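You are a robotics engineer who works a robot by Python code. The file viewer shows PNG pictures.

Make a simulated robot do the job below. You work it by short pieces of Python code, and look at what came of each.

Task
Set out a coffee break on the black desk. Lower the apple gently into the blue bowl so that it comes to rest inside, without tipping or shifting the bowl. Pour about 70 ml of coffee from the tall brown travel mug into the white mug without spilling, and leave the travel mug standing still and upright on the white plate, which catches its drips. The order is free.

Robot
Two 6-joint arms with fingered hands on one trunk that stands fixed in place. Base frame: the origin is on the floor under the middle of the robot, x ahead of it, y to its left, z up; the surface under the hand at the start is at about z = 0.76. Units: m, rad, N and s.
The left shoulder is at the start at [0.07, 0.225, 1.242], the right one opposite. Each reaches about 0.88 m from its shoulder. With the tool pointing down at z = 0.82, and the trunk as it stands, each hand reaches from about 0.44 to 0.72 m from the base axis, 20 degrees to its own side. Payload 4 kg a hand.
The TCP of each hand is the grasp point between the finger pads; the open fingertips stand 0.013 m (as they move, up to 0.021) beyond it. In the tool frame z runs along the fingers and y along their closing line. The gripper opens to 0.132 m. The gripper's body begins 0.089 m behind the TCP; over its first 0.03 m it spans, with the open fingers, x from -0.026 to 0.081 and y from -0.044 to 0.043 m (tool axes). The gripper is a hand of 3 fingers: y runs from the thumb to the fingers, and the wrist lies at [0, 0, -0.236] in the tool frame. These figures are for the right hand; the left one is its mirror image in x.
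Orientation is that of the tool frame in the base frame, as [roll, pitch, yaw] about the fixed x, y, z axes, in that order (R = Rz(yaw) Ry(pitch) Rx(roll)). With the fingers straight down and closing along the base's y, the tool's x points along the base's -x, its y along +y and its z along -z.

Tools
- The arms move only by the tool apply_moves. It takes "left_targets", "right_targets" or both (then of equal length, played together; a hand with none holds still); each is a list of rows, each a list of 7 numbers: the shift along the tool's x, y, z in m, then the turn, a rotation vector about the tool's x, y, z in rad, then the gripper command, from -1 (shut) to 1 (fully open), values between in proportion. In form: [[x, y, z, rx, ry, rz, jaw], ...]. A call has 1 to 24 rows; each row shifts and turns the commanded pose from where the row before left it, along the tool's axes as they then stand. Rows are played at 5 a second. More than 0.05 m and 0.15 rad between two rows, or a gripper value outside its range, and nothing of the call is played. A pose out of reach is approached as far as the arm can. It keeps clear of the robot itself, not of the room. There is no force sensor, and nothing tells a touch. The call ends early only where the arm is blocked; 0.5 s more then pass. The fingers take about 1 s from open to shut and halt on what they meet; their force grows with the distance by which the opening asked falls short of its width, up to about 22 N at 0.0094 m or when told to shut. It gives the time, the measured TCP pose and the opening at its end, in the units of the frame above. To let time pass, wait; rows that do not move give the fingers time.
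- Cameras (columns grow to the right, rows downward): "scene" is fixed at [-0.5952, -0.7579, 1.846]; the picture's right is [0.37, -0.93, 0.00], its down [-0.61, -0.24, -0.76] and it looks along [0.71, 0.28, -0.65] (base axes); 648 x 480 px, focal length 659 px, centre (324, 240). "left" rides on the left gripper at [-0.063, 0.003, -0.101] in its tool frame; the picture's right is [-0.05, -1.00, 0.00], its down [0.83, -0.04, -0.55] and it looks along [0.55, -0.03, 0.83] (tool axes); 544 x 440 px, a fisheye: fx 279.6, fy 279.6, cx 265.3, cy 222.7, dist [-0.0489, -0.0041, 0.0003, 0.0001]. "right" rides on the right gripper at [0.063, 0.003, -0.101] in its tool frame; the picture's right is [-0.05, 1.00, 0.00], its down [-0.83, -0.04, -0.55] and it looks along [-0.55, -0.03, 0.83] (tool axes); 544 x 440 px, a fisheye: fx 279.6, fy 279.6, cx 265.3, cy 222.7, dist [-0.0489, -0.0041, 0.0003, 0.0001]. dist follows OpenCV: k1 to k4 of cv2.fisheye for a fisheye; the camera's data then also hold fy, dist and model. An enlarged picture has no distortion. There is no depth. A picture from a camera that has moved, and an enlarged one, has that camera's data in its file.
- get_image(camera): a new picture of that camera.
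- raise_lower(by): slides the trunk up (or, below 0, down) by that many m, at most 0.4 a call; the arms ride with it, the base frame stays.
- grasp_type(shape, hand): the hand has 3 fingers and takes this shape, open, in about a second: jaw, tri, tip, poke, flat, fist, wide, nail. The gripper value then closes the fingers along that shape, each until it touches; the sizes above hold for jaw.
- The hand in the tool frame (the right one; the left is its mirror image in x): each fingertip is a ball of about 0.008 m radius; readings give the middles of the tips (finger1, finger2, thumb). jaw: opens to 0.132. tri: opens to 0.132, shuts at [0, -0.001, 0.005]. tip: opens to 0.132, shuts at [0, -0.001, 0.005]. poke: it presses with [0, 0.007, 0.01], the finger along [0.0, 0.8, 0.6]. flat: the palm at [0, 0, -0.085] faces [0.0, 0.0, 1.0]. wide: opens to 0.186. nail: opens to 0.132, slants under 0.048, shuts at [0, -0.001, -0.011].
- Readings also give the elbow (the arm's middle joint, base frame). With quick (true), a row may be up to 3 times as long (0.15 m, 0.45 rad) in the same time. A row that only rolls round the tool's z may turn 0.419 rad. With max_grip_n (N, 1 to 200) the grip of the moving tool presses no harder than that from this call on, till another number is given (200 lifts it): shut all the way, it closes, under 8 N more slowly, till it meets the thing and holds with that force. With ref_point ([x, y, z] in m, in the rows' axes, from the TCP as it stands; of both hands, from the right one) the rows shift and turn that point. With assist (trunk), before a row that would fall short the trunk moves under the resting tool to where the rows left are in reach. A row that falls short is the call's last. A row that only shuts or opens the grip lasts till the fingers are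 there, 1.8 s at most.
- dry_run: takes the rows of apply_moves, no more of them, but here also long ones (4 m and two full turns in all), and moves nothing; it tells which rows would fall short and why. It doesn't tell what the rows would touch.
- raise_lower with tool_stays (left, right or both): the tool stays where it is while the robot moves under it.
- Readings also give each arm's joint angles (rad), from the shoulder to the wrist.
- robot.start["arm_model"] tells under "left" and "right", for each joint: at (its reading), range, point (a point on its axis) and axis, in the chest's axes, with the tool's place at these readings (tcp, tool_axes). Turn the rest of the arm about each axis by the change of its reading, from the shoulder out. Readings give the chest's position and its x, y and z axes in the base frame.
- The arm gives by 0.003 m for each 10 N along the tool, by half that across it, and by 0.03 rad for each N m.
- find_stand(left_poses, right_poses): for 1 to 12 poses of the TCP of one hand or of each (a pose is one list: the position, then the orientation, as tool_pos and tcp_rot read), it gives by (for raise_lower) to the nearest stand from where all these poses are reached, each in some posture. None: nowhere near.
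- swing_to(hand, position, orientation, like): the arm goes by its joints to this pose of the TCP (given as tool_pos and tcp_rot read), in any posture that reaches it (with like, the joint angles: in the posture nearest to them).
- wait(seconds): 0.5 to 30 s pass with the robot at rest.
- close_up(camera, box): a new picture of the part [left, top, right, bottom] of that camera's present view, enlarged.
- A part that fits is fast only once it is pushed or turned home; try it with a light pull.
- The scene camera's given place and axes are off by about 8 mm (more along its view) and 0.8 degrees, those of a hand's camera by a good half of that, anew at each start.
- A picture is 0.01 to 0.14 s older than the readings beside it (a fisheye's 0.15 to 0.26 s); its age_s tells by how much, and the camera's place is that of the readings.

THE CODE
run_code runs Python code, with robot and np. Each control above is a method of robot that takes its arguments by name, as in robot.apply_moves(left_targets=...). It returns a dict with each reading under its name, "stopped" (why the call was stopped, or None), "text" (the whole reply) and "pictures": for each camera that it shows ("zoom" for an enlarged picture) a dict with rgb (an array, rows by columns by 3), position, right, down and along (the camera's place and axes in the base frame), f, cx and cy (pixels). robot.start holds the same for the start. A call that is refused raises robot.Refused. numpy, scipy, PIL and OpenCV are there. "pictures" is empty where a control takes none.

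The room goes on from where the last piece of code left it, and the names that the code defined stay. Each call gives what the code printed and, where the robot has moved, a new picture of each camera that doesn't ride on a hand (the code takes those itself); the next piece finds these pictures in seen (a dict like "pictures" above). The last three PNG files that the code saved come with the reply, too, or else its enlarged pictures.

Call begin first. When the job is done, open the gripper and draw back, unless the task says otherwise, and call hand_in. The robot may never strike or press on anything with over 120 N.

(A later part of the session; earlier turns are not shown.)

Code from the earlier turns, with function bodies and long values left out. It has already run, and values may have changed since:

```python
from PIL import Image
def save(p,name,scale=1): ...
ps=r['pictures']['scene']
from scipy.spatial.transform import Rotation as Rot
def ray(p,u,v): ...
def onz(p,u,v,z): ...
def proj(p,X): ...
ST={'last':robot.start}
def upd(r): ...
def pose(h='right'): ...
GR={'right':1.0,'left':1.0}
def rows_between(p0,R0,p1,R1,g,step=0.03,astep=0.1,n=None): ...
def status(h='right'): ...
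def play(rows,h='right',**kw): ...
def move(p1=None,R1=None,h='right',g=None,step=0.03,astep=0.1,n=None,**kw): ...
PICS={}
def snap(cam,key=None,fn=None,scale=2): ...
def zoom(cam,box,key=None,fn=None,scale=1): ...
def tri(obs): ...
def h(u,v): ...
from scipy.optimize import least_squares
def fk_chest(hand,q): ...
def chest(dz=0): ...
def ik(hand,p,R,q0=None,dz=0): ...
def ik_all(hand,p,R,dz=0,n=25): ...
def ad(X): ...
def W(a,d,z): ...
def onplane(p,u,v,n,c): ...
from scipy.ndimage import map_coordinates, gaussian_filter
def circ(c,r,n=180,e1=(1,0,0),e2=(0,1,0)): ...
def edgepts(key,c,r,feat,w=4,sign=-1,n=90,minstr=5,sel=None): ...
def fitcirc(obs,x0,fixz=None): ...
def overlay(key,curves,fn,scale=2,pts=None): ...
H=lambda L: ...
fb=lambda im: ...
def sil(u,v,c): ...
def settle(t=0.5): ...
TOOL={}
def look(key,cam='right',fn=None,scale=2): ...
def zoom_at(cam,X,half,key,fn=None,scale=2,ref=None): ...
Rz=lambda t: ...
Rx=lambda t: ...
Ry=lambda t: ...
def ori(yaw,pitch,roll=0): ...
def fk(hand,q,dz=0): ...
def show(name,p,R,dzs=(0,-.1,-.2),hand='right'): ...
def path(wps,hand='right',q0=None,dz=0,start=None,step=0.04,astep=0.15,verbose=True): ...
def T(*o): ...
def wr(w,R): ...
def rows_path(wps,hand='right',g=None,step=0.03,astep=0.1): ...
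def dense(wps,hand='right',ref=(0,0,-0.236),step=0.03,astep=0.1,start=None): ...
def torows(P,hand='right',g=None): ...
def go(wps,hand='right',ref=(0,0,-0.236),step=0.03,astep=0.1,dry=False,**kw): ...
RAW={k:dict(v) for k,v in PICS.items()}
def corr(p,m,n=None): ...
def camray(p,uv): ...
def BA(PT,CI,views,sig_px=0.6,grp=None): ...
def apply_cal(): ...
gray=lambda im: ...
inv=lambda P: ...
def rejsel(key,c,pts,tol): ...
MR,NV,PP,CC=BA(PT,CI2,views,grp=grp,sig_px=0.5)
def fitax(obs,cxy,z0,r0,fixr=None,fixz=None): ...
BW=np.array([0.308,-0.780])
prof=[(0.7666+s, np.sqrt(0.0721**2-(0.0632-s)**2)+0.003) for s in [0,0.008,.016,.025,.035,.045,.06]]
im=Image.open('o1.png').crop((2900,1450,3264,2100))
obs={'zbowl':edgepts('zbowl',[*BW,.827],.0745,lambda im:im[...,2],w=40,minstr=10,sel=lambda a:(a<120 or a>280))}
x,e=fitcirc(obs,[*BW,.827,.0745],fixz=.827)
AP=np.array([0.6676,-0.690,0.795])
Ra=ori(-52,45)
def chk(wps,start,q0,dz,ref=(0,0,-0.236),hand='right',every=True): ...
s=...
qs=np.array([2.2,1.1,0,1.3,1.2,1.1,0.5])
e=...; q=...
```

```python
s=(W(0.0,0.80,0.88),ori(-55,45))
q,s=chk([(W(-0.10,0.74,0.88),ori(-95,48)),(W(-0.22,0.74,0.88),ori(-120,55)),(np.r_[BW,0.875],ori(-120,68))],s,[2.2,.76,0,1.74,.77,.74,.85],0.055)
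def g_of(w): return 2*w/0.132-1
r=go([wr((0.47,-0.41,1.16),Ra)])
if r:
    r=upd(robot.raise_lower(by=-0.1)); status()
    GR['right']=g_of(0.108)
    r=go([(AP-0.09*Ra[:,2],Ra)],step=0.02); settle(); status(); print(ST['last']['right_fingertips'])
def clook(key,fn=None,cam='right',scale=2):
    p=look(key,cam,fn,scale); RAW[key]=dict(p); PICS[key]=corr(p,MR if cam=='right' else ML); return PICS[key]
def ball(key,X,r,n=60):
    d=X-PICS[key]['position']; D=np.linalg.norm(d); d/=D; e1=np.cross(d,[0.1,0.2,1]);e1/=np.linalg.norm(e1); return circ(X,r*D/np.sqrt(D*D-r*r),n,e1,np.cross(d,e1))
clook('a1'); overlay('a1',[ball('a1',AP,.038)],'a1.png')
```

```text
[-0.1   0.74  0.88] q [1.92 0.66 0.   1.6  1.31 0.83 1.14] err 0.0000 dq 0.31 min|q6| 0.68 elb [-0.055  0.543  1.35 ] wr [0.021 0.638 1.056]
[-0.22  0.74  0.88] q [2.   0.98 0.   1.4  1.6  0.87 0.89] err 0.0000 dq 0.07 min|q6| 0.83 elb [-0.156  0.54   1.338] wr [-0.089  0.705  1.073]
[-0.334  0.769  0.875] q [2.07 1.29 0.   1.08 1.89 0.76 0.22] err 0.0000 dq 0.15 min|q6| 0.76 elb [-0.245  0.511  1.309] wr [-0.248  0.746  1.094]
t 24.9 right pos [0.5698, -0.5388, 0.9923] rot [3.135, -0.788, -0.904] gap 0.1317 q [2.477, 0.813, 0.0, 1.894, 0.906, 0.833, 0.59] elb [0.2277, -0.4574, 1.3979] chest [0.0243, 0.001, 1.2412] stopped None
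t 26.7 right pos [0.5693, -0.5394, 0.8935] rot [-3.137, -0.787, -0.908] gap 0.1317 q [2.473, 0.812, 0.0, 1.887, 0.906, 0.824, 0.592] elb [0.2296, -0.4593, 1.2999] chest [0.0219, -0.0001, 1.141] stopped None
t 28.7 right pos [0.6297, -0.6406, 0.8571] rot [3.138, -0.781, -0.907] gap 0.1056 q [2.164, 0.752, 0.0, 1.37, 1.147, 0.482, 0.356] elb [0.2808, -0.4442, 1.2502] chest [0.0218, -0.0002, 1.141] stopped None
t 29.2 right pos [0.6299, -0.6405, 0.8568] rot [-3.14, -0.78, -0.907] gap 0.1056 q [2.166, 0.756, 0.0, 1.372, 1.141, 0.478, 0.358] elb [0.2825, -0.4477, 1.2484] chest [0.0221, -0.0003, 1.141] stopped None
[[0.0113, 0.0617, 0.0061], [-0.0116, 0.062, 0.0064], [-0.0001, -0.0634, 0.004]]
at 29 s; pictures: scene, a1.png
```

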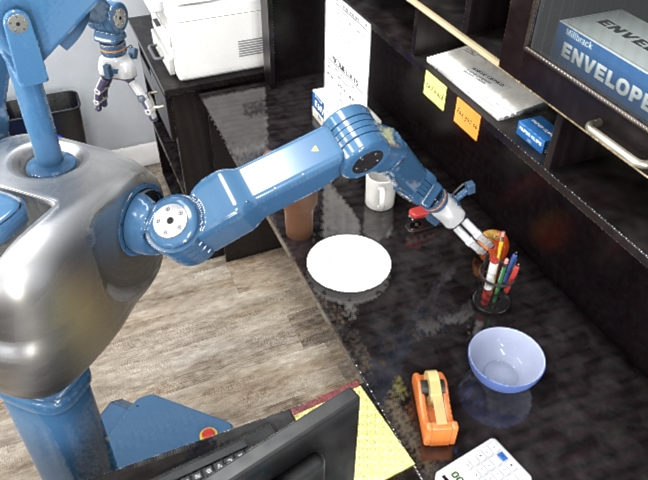

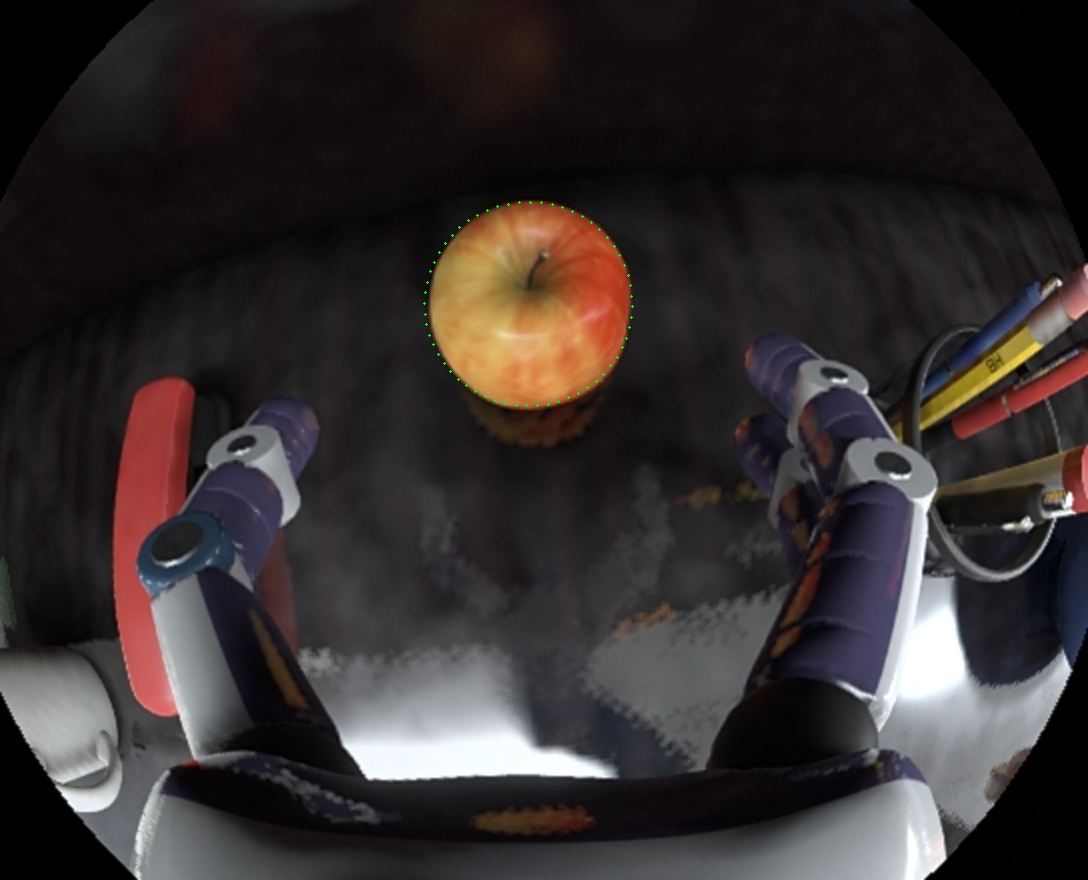

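```python
r=go([(AP-0.002*Ra[:,2],Ra)],step=0.012); settle(); status()
clook('a2'); overlay('a2',[ball('a2',AP,.038)],'a2.png')
```

```text
t 31.8 right pos [0.6667, -0.6897, 0.7972] rot [-3.142, -0.77, -0.908] gap 0.1056 q [1.765, 0.654, 0.0, 0.871, 1.829, 0.265, -0.154] elb [0.3302, -0.423, 1.1628] chest [0.0224, -0.0002, 1.141] stopped None
t 32.3 right pos [0.6666, -0.6897, 0.7971] rot [-3.142, -0.77, -0.906] gap 0.1056 q [1.765, 0.654, 0.0, 0.871, 1.829, 0.265, -0.155] elb [0.3302, -0.423, 1.1628] chest [0.0224, -0.0002, 1.141] stopped None
at 32 s; pictures: scene, a2.png
```

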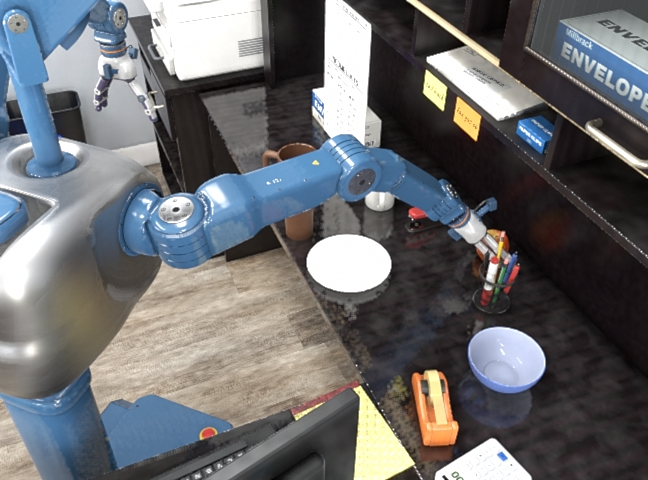

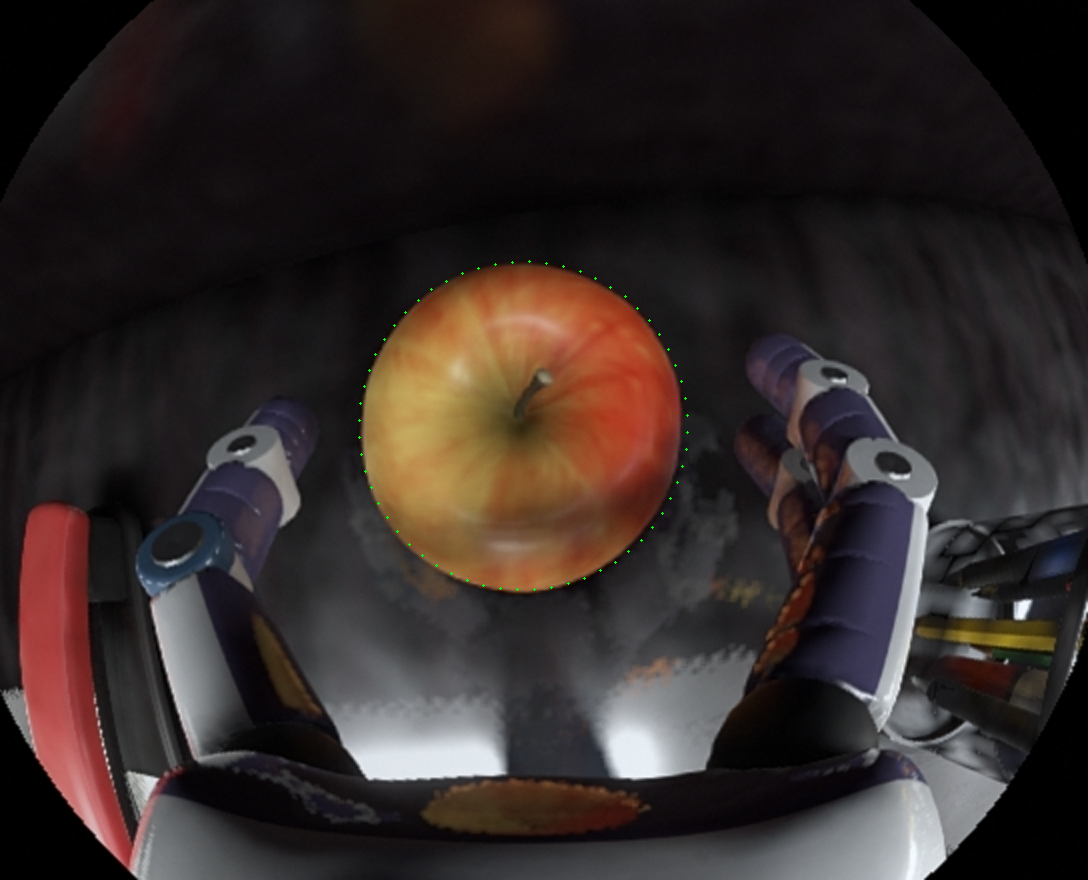

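```python
def grip(g,hand='right',n=1,**kw):
    GR[hand]=g; r=play([[0,0,0,0,0,0,float(g)]]*n,hand,**kw); status(hand); print(r[hand+'_fingertips']); return r
grip(g_of(0.088)); grip(-1,n=3,max_grip_n=12)
APgrasp=pose()
clook('a3','a3.png')
upd(robot.raise_lower(by=0.03)); settle(); status(); print(ST['last']['right_fingertips'])
clook('a4','a4.png')
```

```text
t 33.8 right pos [0.6666, -0.6898, 0.7971] rot [-3.142, -0.77, -0.906] gap 0.0863 q [1.765, 0.654, 0.0, 0.871, 1.829, 0.265, -0.155] elb [0.3302, -0.423, 1.1628] chest [0.0224, -0.0003, 1.141] stopped None
[[0.0123, 0.0511, 0.0056], [-0.0124, 0.0506, 0.0057], [-0.0002, -0.0525, 0.0052]]
t 35.7 right pos [0.6666, -0.6898, 0.7971] rot [-3.142, -0.77, -0.906] gap 0.0647 q [1.765, 0.654, 0.0, 0.871, 1.831, 0.265, -0.157] elb [0.3302, -0.423, 1.1628] chest [0.0229, 0.0002, 1.1417] stopped None
[[0.0126, 0.0385, 0.0058], [-0.0118, 0.0396, 0.0049], [0.0002, -0.0429, 0.0036]]
t 37.2 right pos [0.6667, -0.6909, 0.828] rot [3.141, -0.768, -0.905] gap 0.0645 q [1.784, 0.661, 0.0, 0.89, 1.799, 0.269, -0.136] elb [0.3239, -0.4257, 1.1949] chest [0.0233, 0.0001, 1.1689] stopped None
[[0.0126, 0.0385, 0.0058], [-0.0118, 0.0396, 0.0049], [0.0002, -0.0429, 0.0036]]
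at 37 s; pictures: scene, a3.png, a4.png
```

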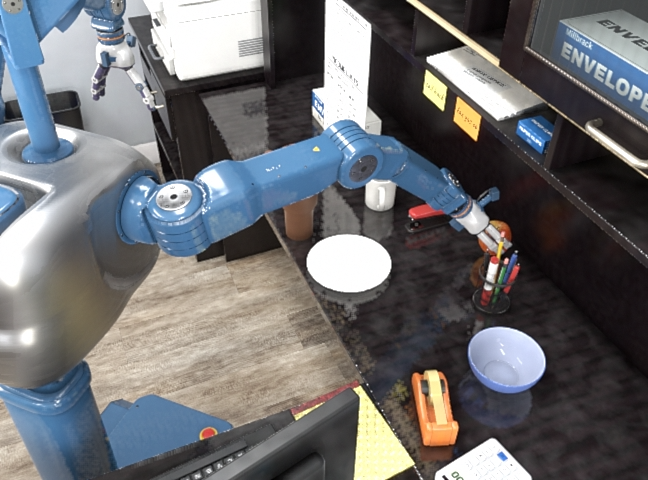

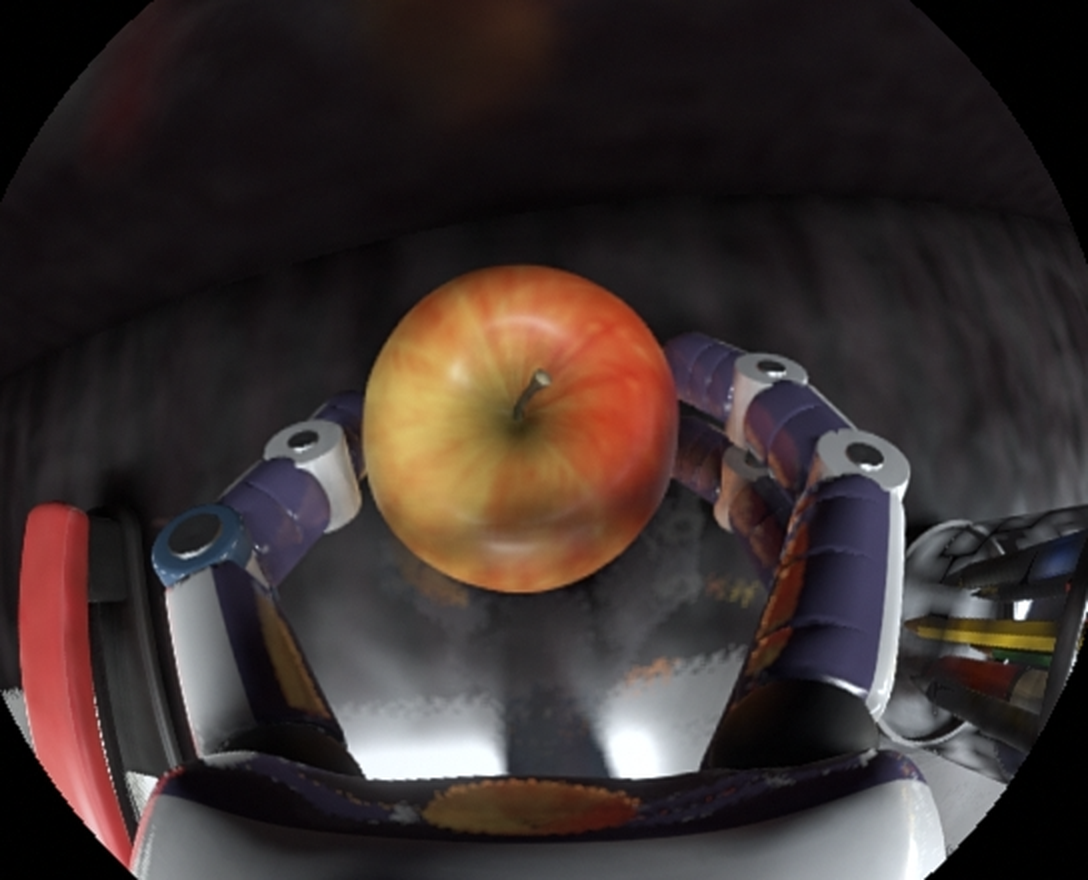

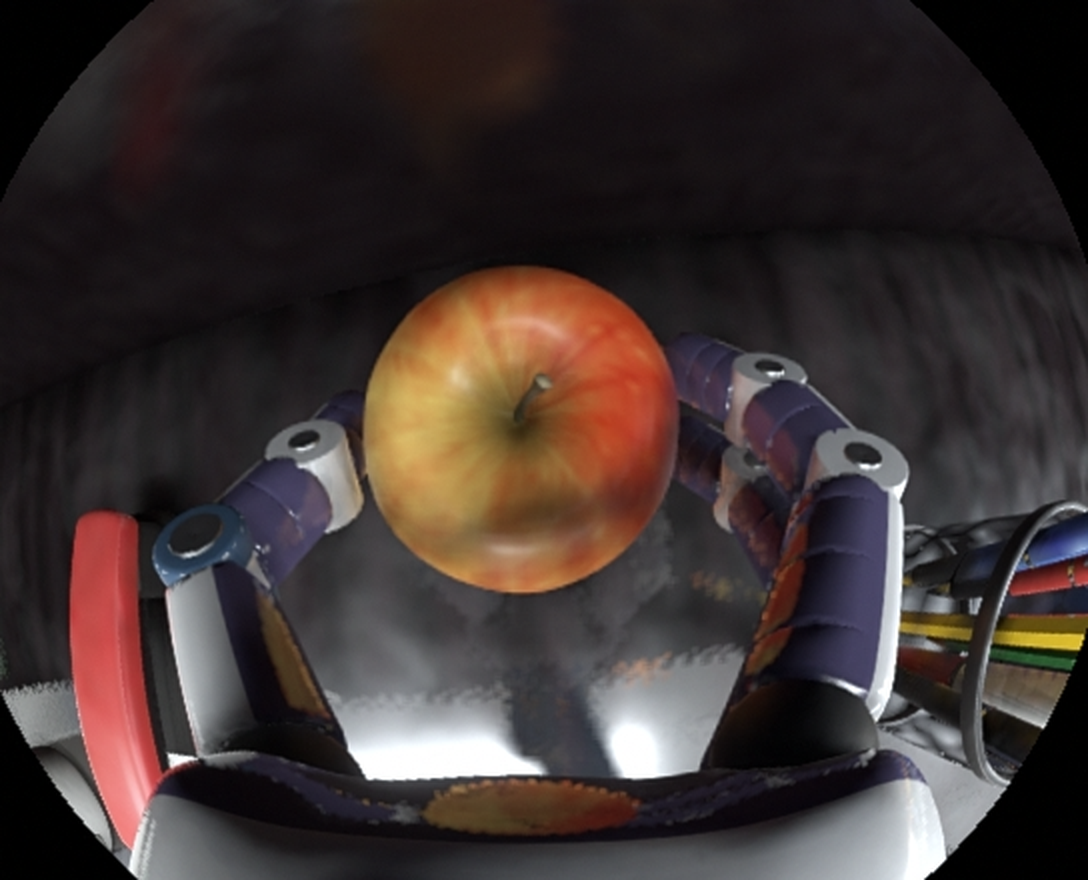

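```python
def intool(key,u,v,x):
    p,R=TOOL[key]; X=onplane(PICS[key],*h(u,v),R[:,0],R[:,0]@p+x); return (R.T@(X-p)).round(4)
for x in (0.02,0.024): print('f1',intool('a4',771,367,x),intool('a4',864,455,x),'outer',intool('a4',909,470,x))
for x in (0.01,0.014): print('th',intool('a4',302,440,x),intool('a4',195,535,x),'outer',intool('a4',153,555,x))
print('f2 cap',intool('a4',750,458,-0.002))
p,R=TOOL['a4']; d=ray(PICS['a4'],*h(521,429)); an=np.arccos(ray(PICS['a4'],*h(363,429))@ray(PICS['a4'],*h(679,429)))
for D in (.072,.074,.076): print(D,(R.T@(PICS['a4']['position']+d*D/2/np.sin(an/2)-p)).round(4))
```

```text
f1 [ 0.02    0.0505 -0.016 ] [ 0.02    0.0553 -0.0474] outer [ 0.02    0.0621 -0.0521]
f1 [ 0.024   0.0465 -0.0243] [ 0.024   0.0509 -0.0529] outer [ 0.024   0.0571 -0.0572]
th [ 0.01   -0.0443 -0.0192] [ 0.01   -0.0561 -0.0489] outer [ 0.01   -0.0634 -0.0546]
th [ 0.014  -0.0407 -0.0258] [ 0.014  -0.0516 -0.0533] outer [ 0.014  -0.0584 -0.0586]
f2 cap [-0.002   0.0495 -0.0155]
0.072 [-0.0019 -0.0003  0.0003]
0.074 [-0.0038 -0.0005  0.0034]
0.076 [-0.0057 -0.0006  0.0064]
at 37 s; pictures: none, as the robot has not moved
```

```python
upd(robot.raise_lower(by=0.055)); status()
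r=go([(W(0.0,0.80,0.885),ori(-58,45))],step=0.02)
dz=1.2413+0.055-ST['last']['chest position'][2]; print(dz)
r=upd(robot.raise_lower(by=float(dz),tool_stays='right')); print(r['text'])
```

```text
t 38.5 right pos [0.6674, -0.6903, 0.8815] rot [-3.141, -0.768, -0.905] gap 0.0644 q [1.777, 0.66, 0.0, 0.887, 1.801, 0.265, -0.134] elb [0.3255, -0.4221, 1.2484] chest [0.0245, -0.0, 1.226] stopped None
t 41.4 right pos [0.5689, -0.5649, 0.8809] rot [-3.138, -0.802, -1.015] gap 0.0 q [2.121, 0.682, 0.0, 1.705, 0.805, 0.744, 0.951] elb [0.3008, -0.4276, 1.3303] chest [0.024, 0.0004, 1.2251] stopped None
0.07119999999999993
clock: 43.1
left_tool_pos: [0.5449, 0.2254, 1.1826]
left_tcp_rot: [3.141, -0.005, 3.141]
left_finger_gap: 0.1319
left_shape: jaw
left_fingertips: [[-0.0118, 0.0737, 0.0055], [0.0118, 0.074, 0.0048], [0.0001, -0.0754, 0.0032]]
left_joint angles: [2.695, 0.0, 0.0, 1.695, -0.002, -0.986, 1.571]
left_elbow: [0.2382, 0.2275, 1.5755]
right_tool_pos: [0.5679, -0.5642, 0.8802]
right_tcp_rot: [-3.141, -0.802, -1.014]
right_finger_gap: 0.0
right_shape: jaw
right_fingertips: [[0.0123, 0.0025, 0.0037], [-0.0116, 0.0025, 0.0036], [-0.0004, -0.0039, 0.003]]
right_joint angles: [1.869, 0.581, 0.0, 1.559, 0.721, 0.675, 1.182]
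right_elbow: [0.3341, -0.4031, 1.3478]
trunk travel left (down, up): [-0.831, 0.009]
chest position: [0.0254, -0.0005, 1.2971]
chest axes: [[0.9998, 0.0, -0.0192], [0.0, 1.0, 0.0001], [0.0192, -0.0001, 0.9998]]
at 44 s; pictures: scene
```

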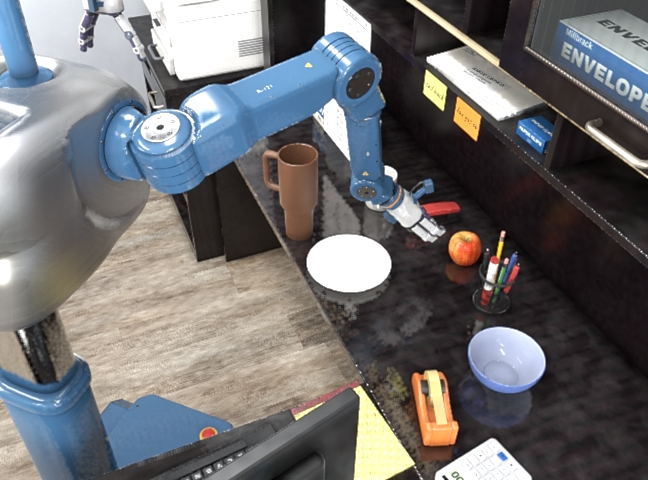

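```python
grip(1.0); settle(1.0)
clook('a5','a5.png')
zoom('scene',[420,210,600,410],'z2b','z2b.png',2)
```

```text
t 46.7 right pos [0.5671, -0.5648, 0.8802] rot [-3.137, -0.801, -1.017] gap 0.1311 q [1.873, 0.583, 0.0, 1.559, 0.721, 0.677, 1.18] elb [0.3337, -0.4041, 1.3476] chest [0.0254, -0.0004, 1.2971] stopped None
[[0.0121, 0.0729, 0.0057], [-0.0121, 0.0728, 0.0062], [-0.0005, -0.0746, 0.0037]]
at 48 s; pictures: scene, a5.png, z2b.png
```

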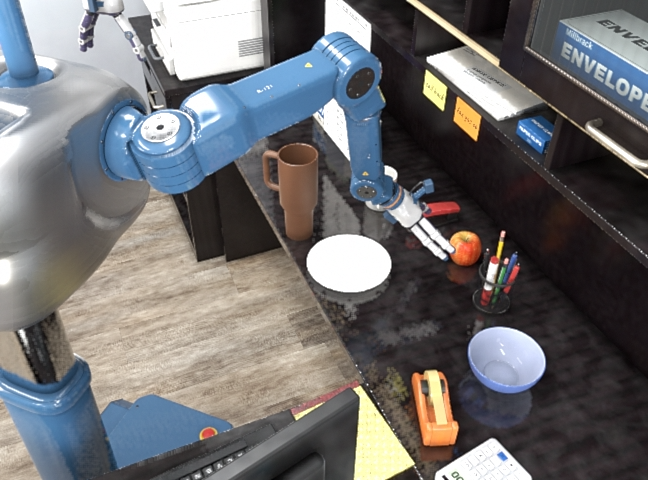

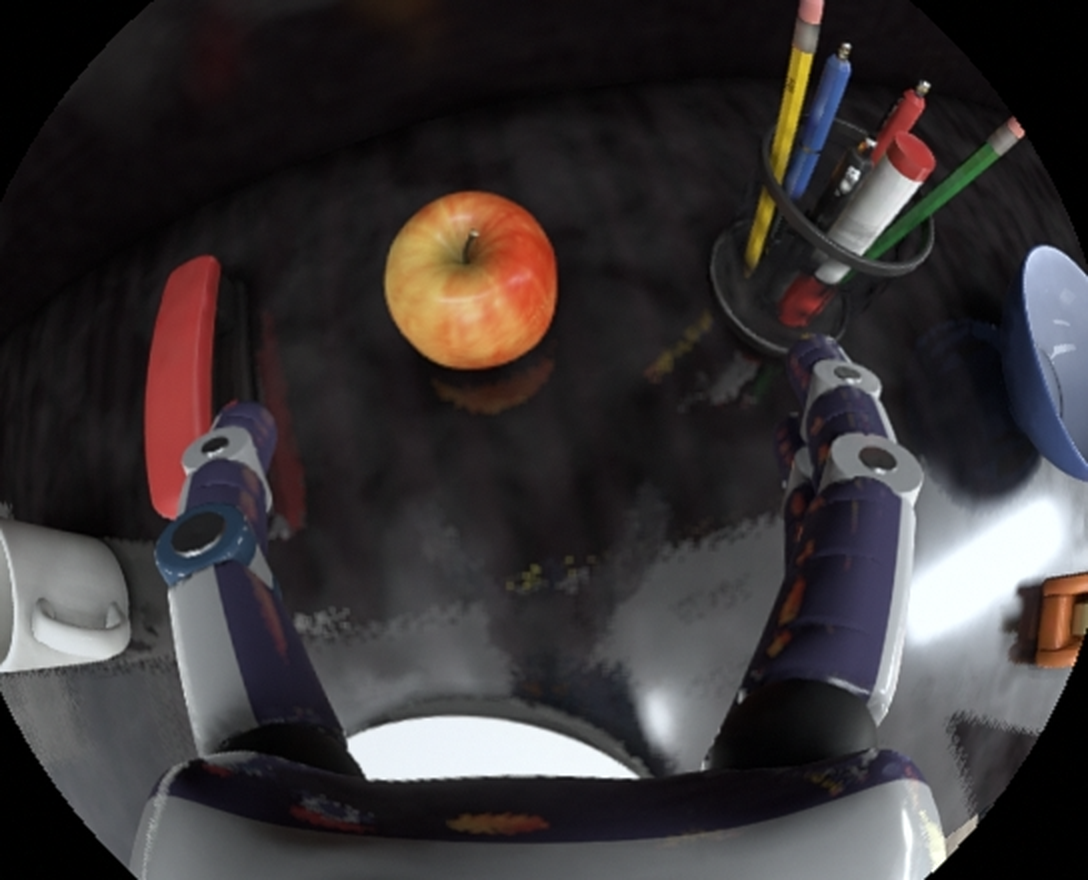

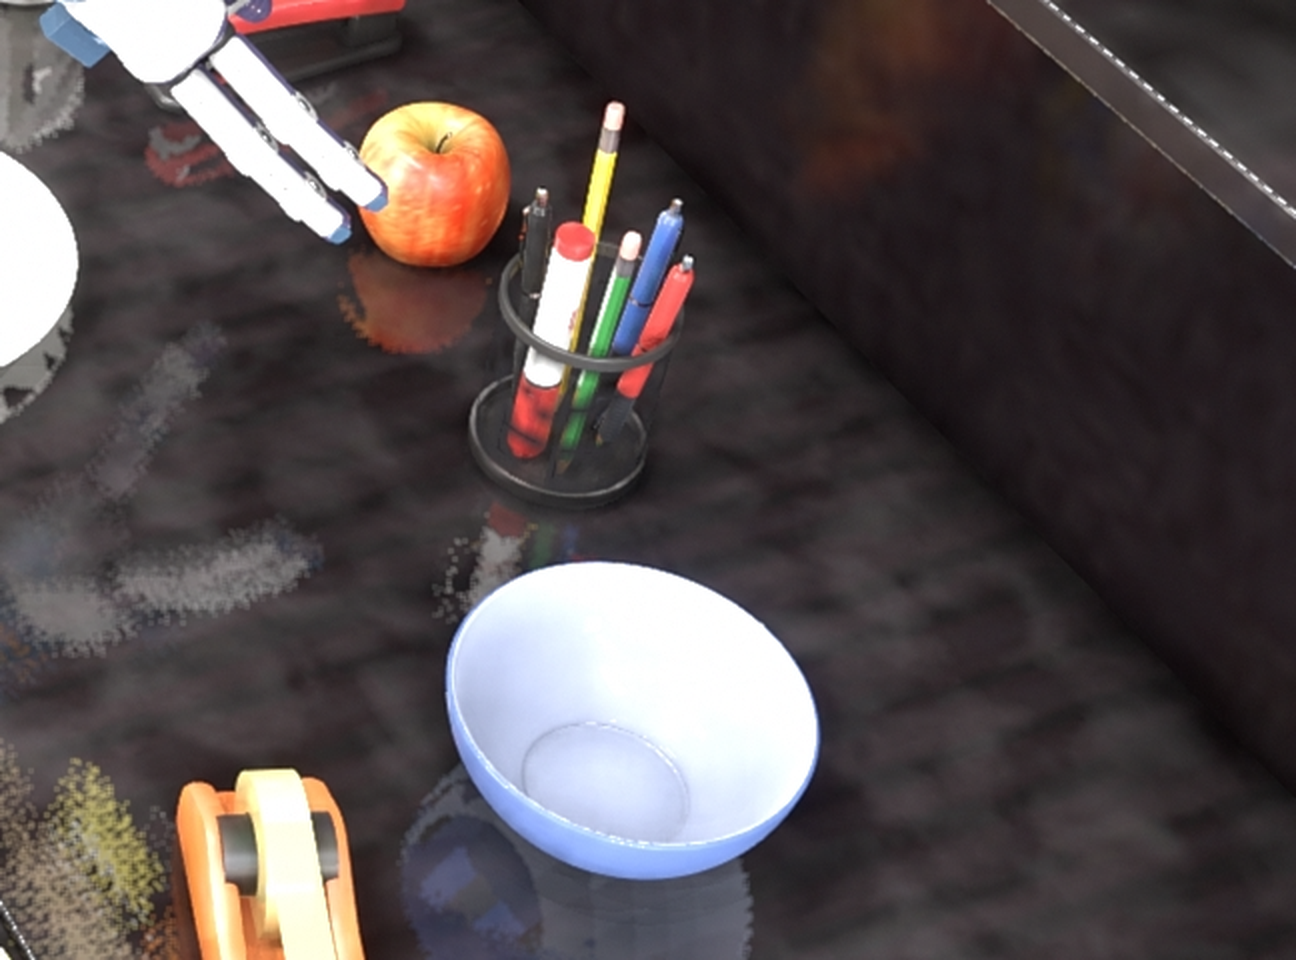

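```python
def apple_edges(key,X,r=0.037,w=7,ms=8):
    p=PICS[key]; im=gaussian_filter(p['rgb'][...,0].astype(float)-p['rgb'][...,2].astype(float),0.6)
    uv=proj(p,ball(key,X,r,60)); c=proj(p,X)[0]; s=np.arange(-w,w,.1); out=[]
    for q0 in uv:
        n=(q0-c)/np.linalg.norm(q0-c); q=q0+s[:,None]*n; g=-np.gradient(map_coordinates(im,[q[:,1],q[:,0]],order=3),s); j=g.argmax()
        if g[j]>ms and 0<j<len(s)-1: out.append(q[j])
    return np.array(out)
def fitball(keys,X,r=0.037,fixr=False,w=7):
    for it in range(2):
        Rr={k:np.array([ray(PICS[k],*uv) for uv in apple_edges(k,X,r,w)]) for k in keys}
        def f(x):
            return np.concatenate([(np.linalg.norm(np.cross(d,x[:3]-PICS[k]['position']),axis=1)-(r if fixr else x[3]))*1000 for k,d in Rr.items()])
        s=least_squares(f,np.r_[X,r],loss='soft_l1',f_scale=.5); X=s.x[:3]; r=r if fixr else s.x[3]
    return X,r,np.abs(s.fun).mean()
X,ra,e=fitball(['c4','c5','c2','c1','a1','a2'],AP);print(X,ra,e)
print(fitball(['a1','a2'],AP))
for k in ['a2','a3','a4']:
    p,R=TOOL[k]; Xk,_,e=fitball([k],p,ra,True); print(k,(R.T@(Xk-p)).round(4),Xk.round(4),e)
X0=onz(PICS['a5'],*h(471,280),0.795); AP2,_,e=fitball(['a5'],X0,ra,True);print(X0,AP2,ad(AP2),e)
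```

```text
[ 0.66801808 -0.69066343  0.79001413] 0.0391689971002186 1.0787763755107829
(array([ 0.66731884, -0.6897823 ,  0.79459746]), np.float64(0.03778079399929713), np.float64(0.6748583005601996))
a2 [-0.0041 -0.0015  0.0068] [ 0.6689 -0.6902  0.7894] 0.3909126943697017
a3 [-0.0044 -0.0017  0.0068] [ 0.6689 -0.6899  0.7891] 0.4379117678420562
a4 [-0.0074 -0.0013  0.0084] [ 0.668  -0.6906  0.8168] 0.46146116700891754
[ 0.63507118 -0.62849626  0.795     ] [ 0.63698688 -0.63082121  0.78985942] [0.004 0.896 0.79 ] 0.690445483622857
at 48 s; pictures: none, as the robot has not moved
```

```python
AP2=np.array([0.6358,-0.629,0.793])
print(ST['last']['chest position'])
for dz in (-0.1,):
  for yaw,pit in [(-52,45),(-65,45),(-65,52),(-75,50),(-75,55)]:
    R=ori(yaw,pit); p=AP2-R@[0.001,-0.001,-0.005]
    q,e=ik('right',p,R,[1.8,.65,0,1.1,1.3,.4,.3],dz); print(yaw,pit,q.round(2),round(e,4),ad(fk('right',q,dz)[2][5]))
```

```text
[0.0254, -0.0004, 1.2971]
-52 45 [1.75 0.61 0.   1.14 0.92 0.35 0.83] 0.0 [0.024 0.731 0.956]
-65 45 [1.69 0.52 0.   1.03 1.43 0.46 0.58] 0.0 [0.06  0.74  0.956]
-65 52 [1.7  0.55 0.   0.96 1.84 0.41 0.16] 0.0 [0.053 0.759 0.975]
-75 50 [1.63 0.49 0.   0.85 1.97 0.56 0.22] 0.0 [0.079 0.764 0.969]
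-75 55 [ 1.63  0.51  0.    0.79  2.21  0.56 -0.03] 0.0 [0.071 0.778 0.982]
at 48 s; pictures: none, as the robot has not moved
```

```python
Ra=ori(-65,48); PA=AP2-Ra@[0.001,-0.001,-0.005]
r=upd(robot.raise_lower(by=-0.155,tool_stays='right')); status()
GR['right']=g_of(0.11)
r=go([(PA-0.09*Ra[:,2],Ra)],step=0.015,astep=0.06); settle(); status()
clook('a6'); overlay('a6',[ball('a6',AP2,.0375)],'a6.png')
print(fitball(['a6'],AP2,0.0378,True), fitball(['a5','a6'],AP2,0.0378,True))
```

```text
t 50.7 right pos [0.567, -0.5645, 0.8806] rot [-3.134, -0.811, -1.023] gap 0.1314 q [2.393, 0.78, 0.0, 1.812, 0.937, 0.838, 0.677] elb [0.2476, -0.4521, 1.2902] chest [0.0225, 0.0003, 1.1438] stopped None
t 52.6 right pos [0.6096, -0.5777, 0.8555] rot [3.138, -0.724, -1.132] gap 0.1081 q [2.185, 0.592, 0.0, 1.491, 1.381, 0.661, 0.503] elb [0.3065, -0.4026, 1.274] chest [0.0226, 0.0002, 1.1438] stopped None
t 53.1 right pos [0.6096, -0.5776, 0.8553] rot [3.138, -0.724, -1.132] gap 0.1078 q [2.183, 0.592, 0.0, 1.491, 1.381, 0.661, 0.503] elb [0.304, -0.4055, 1.2738] chest [0.0226, 0.0002, 1.1438] stopped None
(array([ 0.63573009, -0.63015332,  0.79416531]), 0.0378, np.float64(0.5114334593823185)) (array([ 0.63556142, -0.62948268,  0.79476344]), 0.0378, np.float64(0.6898505082301798))
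at 53 s; pictures: scene, a6.png
```

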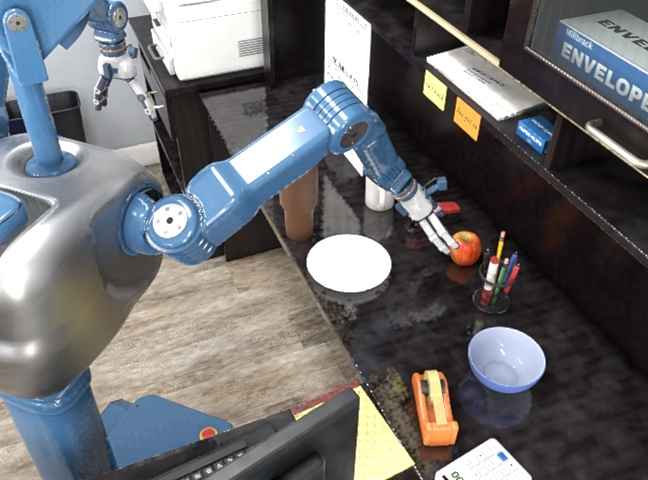

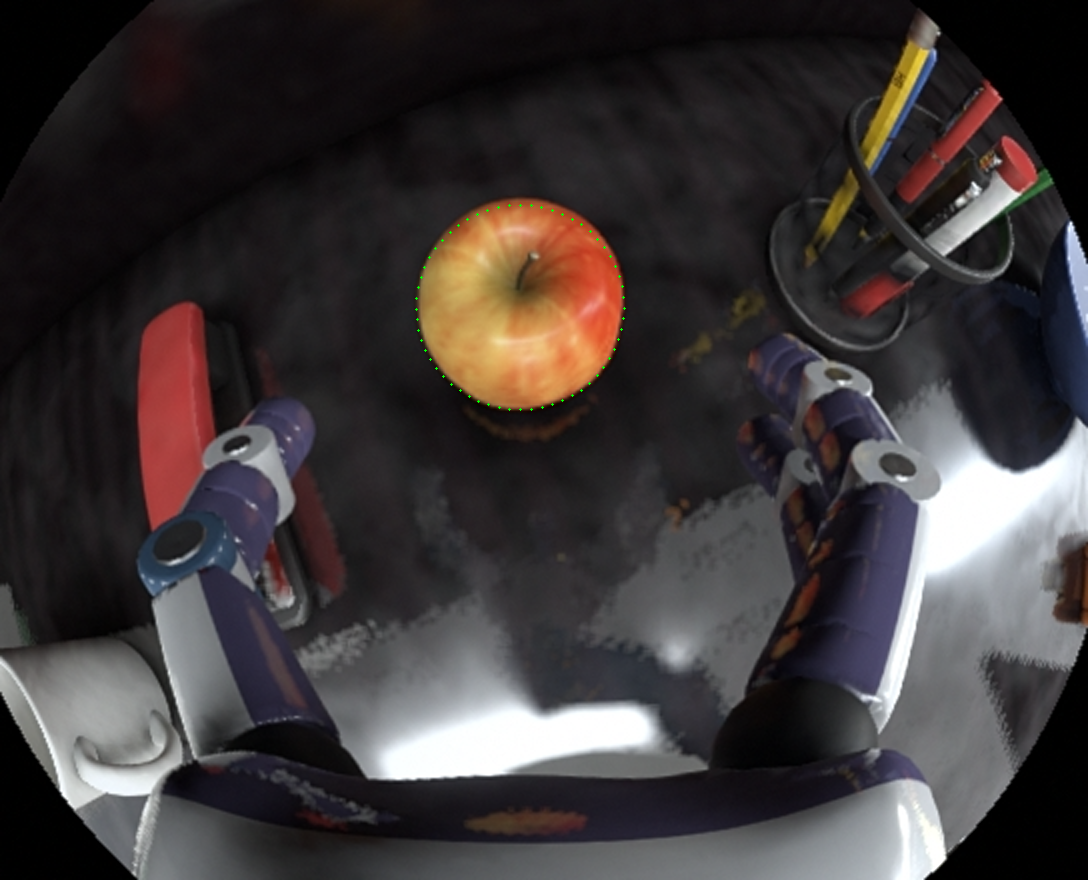

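```python
AP2=np.array([0.6356,-0.6297,0.793]); PA=AP2-Ra@[0.001,-0.001,-0.005]
r=go([(PA,Ra)],step=0.012); settle(); status()
clook('a7','a7.png')
grip(g_of(0.088)); grip(-1,n=3,max_grip_n=20)
clook('a8','a8.png')
def apple_in_tool(key):
    p=PICS[key]; Rc=np.c_[p['right'],p['down'],p['along']]; tp,R=TOOL[key]
    Xk,_,e=fitball([key],tp,0.0378,True,w=12); c=Rc.T@(Xk-p['position'])
    return (CAMR_R@c+CAMR_p).round(4),round(e,2)
CAMR_R=np.mean([TOOL[k][1].T@np.c_[PICS[k]['right'],PICS[k]['down'],PICS[k]['along']] for k in ['a1','a2','a3','a4','a5','a6','a7']],0)
CAMR_p=np.mean([TOOL[k][1].T@(PICS[k]['position']-TOOL[k][0]) for k in ['a1','a2','a3','a4','a5','a6','a7']],0)
print(CAMR_p)
for k in ['a2','a3','a4','a7','a8']: print(k,apple_in_tool(k))
p,R=pose(); go([(p+[0,0,0.008],R)],step=0.003)
for i in range(3):
    settle(2); clook('a9','a9.png'); print(ST['last']['right_finger_gap'],ST['last']['right_fingertips'],apple_in_tool('a9'))
```

```text
t 55.1 right pos [0.6384, -0.6315, 0.7874] rot [3.139, -0.727, -1.13] gap 0.1078 q [1.861, 0.565, 0.0, 1.105, 1.606, 0.49, 0.321] elb [0.3415, -0.3981, 1.1962] chest [0.0229, 0.0001, 1.1438] stopped None
t 55.6 right pos [0.6382, -0.6311, 0.7874] rot [3.138, -0.728, -1.129] gap 0.1078 q [1.861, 0.565, 0.0, 1.107, 1.602, 0.49, 0.325] elb [0.3415, -0.3981, 1.1962] chest [0.0227, 0.0002, 1.1438] stopped None
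t 57.1 right pos [0.638, -0.6311, 0.7876] rot [3.138, -0.728, -1.129] gap 0.0868 q [1.861, 0.565, 0.0, 1.107, 1.602, 0.49, 0.325] elb [0.3415, -0.3981, 1.1962] chest [0.0227, 0.0002, 1.1438] stopped None
[[0.0114, 0.0512, 0.0047], [-0.0122, 0.0507, 0.0052], [0.0005, -0.0528, 0.0041]]
t 59.3 right pos [0.6381, -0.6314, 0.7871] rot [3.137, -0.726, -1.129] gap 0.0622 q [1.861, 0.565, 0.0, 1.105, 1.602, 0.49, 0.325] elb [0.3415, -0.3981, 1.1962] chest [0.0228, 0.0001, 1.1438] stopped None
[[0.012, 0.0358, 0.0047], [-0.0119, 0.0366, 0.0046], [-0.0003, -0.0428, 0.0044]]
[ 0.06672928  0.00528162 -0.10913266]
a2 (array([-0.0014, -0.0009,  0.0034]), np.float64(0.37))
a3 (array([-0.0018, -0.0011,  0.0036]), np.float64(0.54))
a4 (array([-0.0021, -0.001 ,  0.0038]), np.float64(0.49))
a7 (array([ 0.0025,  0.0015, -0.0067]), np.float64(0.37))
a8 (array([ 0.0016, -0.002 , -0.0076]), np.float64(0.5))
t 60.3 right pos [0.6371, -0.6334, 0.7947] rot [3.138, -0.73, -1.137] gap 0.0623 q [1.883, 0.574, 0.0, 1.121, 1.592, 0.503, 0.325] elb [0.3364, -0.4024, 1.199] chest [0.0229, -0.0, 1.1438] stopped None
0.0623 [[0.012, 0.0358, 0.0047], [-0.0119, 0.0366, 0.0046], [-0.0003, -0.0428, 0.0044]] (array([ 0.0015, -0.0021, -0.0076]), np.float64(0.51))
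0.0623 [[0.012, 0.0358, 0.0047], [-0.0119, 0.0366, 0.0046], [-0.0003, -0.0428, 0.0044]] (array([ 0.0015, -0.0021, -0.0076]), np.float64(0.51))
0.0623 [[0.012, 0.0358, 0.0047], [-0.0119, 0.0366, 0.0046], [-0.0003, -0.0428, 0.0044]] (array([ 0.0015, -0.0021, -0.0076]), np.float64(0.52))
at 66 s; pictures: scene, a7.png, a8.png, a9.png
```

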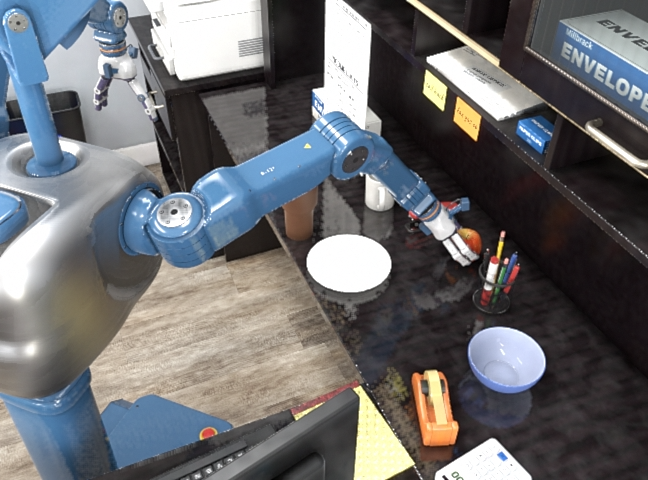

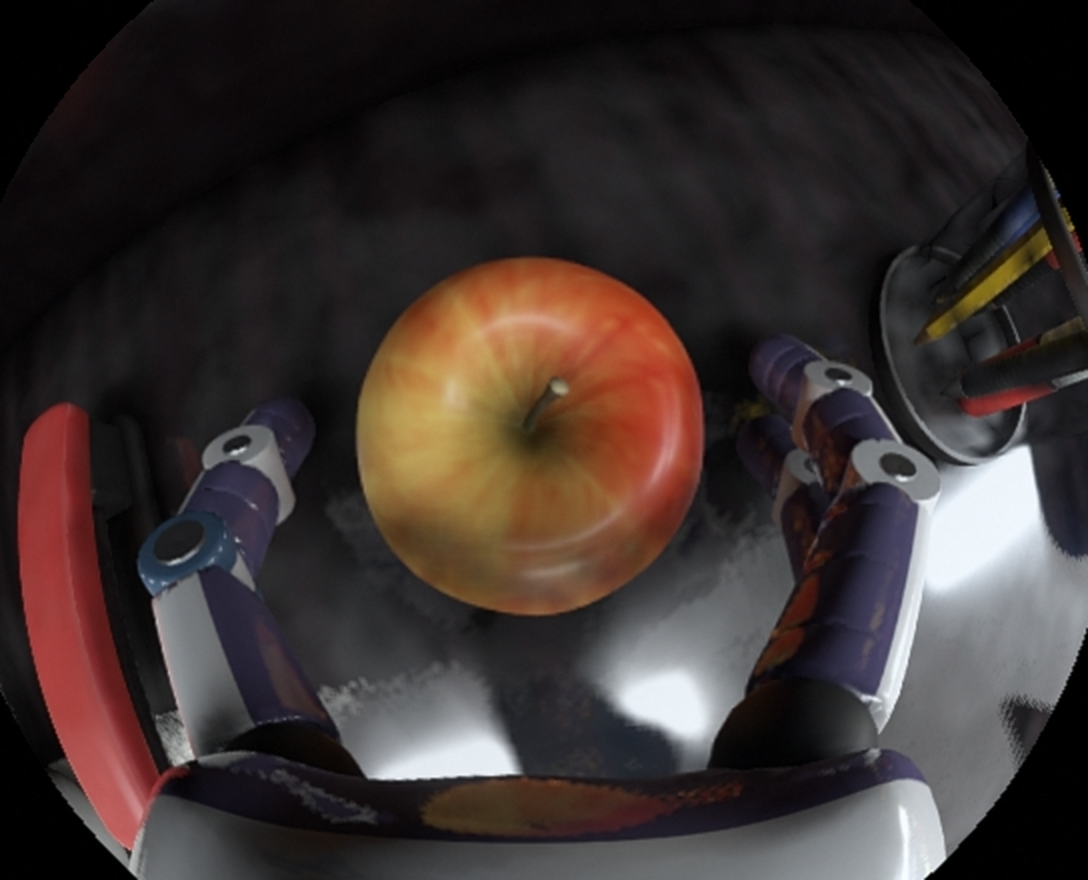

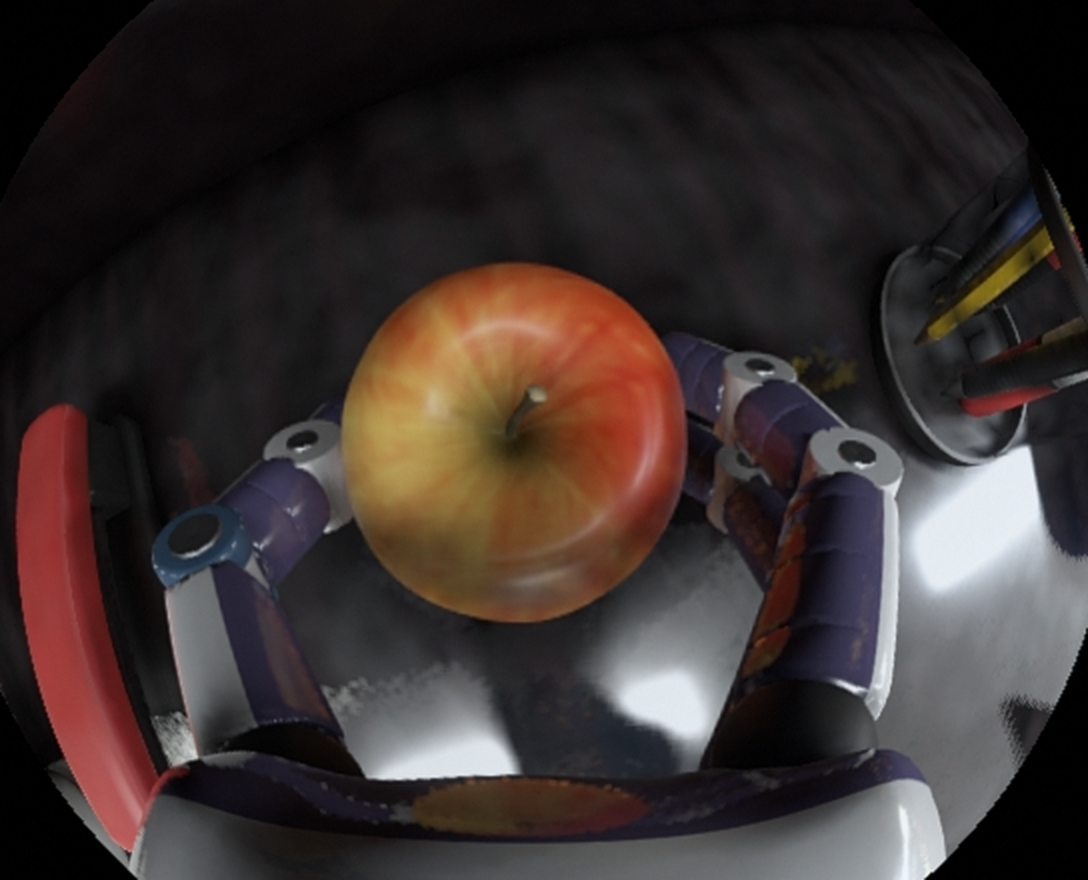

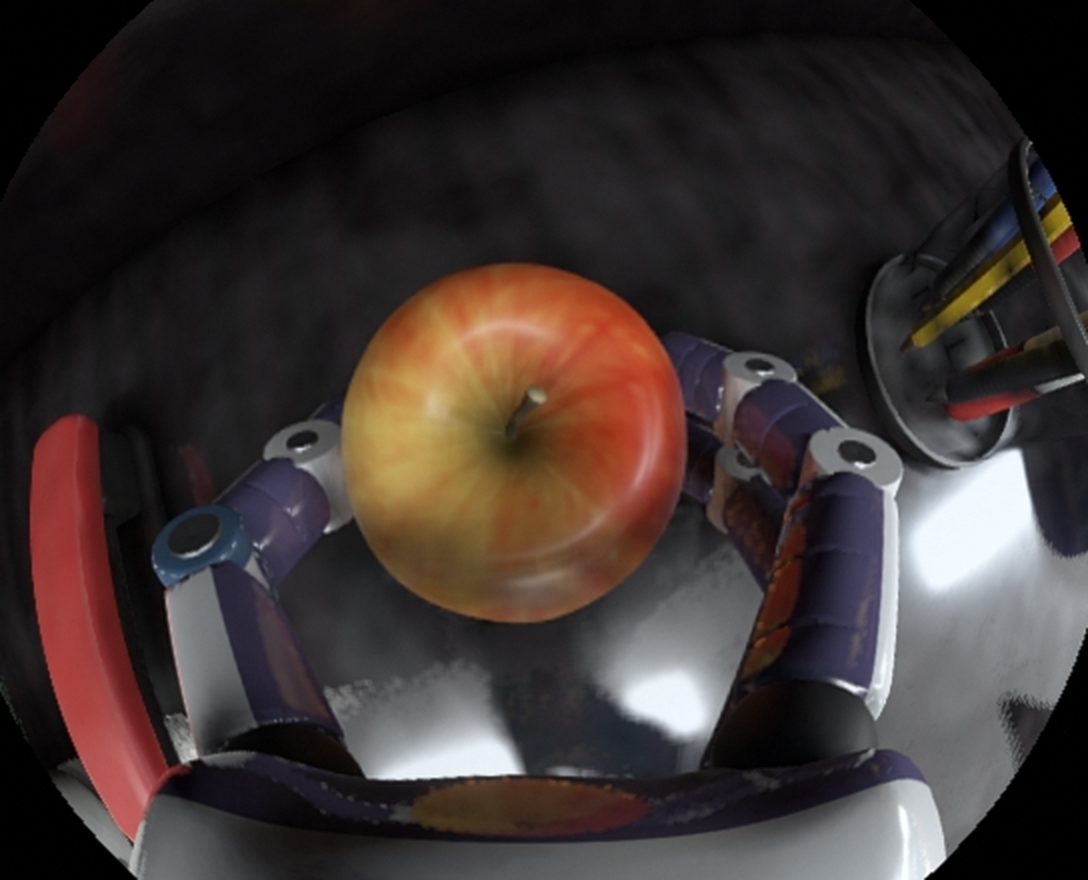

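```python
def smooth(p1,R1,n,hand='right',ref=(0,0,0),start=None):
    p0,R0=pose(hand) if start is None else start; ref=np.array(ref,float); p1=np.array(p1,float)
    rv=Rot.from_matrix(R0.T@R1).as_rotvec(); w0=p0+R0@ref; w1=p1+R1@ref; out=[]
    for i in range(1,n+1):
        s=0.5-0.5*np.cos(np.pi*i/n); R=R0@Rot.from_rotvec(rv*s).as_matrix(); out.append((w0+(w1-w0)*s-R@ref,R))
    return out
def gos(p1,R1,n=12,hand='right',ref=(0,0,0),quiet=False,**kw):
    rows=torows(smooth(p1,R1,n,hand,ref),hand)
    t=robot.dry_run(**{hand+'_targets':rows[:24]})['text']
    if 'short' in t: raise RuntimeError('DRY: '+t)
    r=play(rows,hand,**kw)
    if not quiet: status(hand)
    if r['stopped']: raise RuntimeError('stopped')
    return r
def applechk(fn=None):
    clook('ax',fn); a=apple_in_tool('ax'); g=ST['last']['right_finger_gap']; print('  apple',g,a)
    assert g>0.058 and np.linalg.norm(a[0]-[0.0015,-0.0021,-0.0076])<0.003
gos(W(0.0,0.86,0.803),Ra,12); applechk()
gos(W(-0.03,0.78,0.805),ori(-75,48),18); applechk()
r=upd(robot.raise_lower(by=0.04)); status(); applechk('ax.png')
```

```text
t 69.2 right pos [0.6081, -0.6077, 0.8048] rot [-3.14, -0.736, -1.132] gap 0.0623 q [2.025, 0.616, 0.0, 1.375, 1.292, 0.578, 0.59] elb [0.3185, -0.4096, 1.2334] chest [0.023, 0.0001, 1.1438] stopped None
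  apple 0.0623 (array([ 0.0015, -0.0021, -0.0077]), np.float64(0.51))
t 73.7 right pos [0.5304, -0.5741, 0.8053] rot [-3.138, -0.733, -1.306] gap 0.0622 q [2.157, 0.672, 0.0, 1.684, 1.159, 0.803, 0.88] elb [0.2965, -0.4235, 1.2593] chest [0.0228, 0.0001, 1.1438] stopped None
  apple 0.0622 (array([ 0.0014, -0.0021, -0.0077]), np.float64(0.5))
t 74.8 right pos [0.5299, -0.5736, 0.8451] rot [-3.138, -0.733, -1.306] gap 0.0622 q [2.161, 0.675, 0.0, 1.689, 1.154, 0.806, 0.881] elb [0.2942, -0.4279, 1.2986] chest [0.024, -0.0005, 1.1832] stopped None
  apple 0.0622 (array([ 0.0014, -0.0021, -0.0073]), np.float64(0.46))
at 75 s; pictures: scene, ax.png
```

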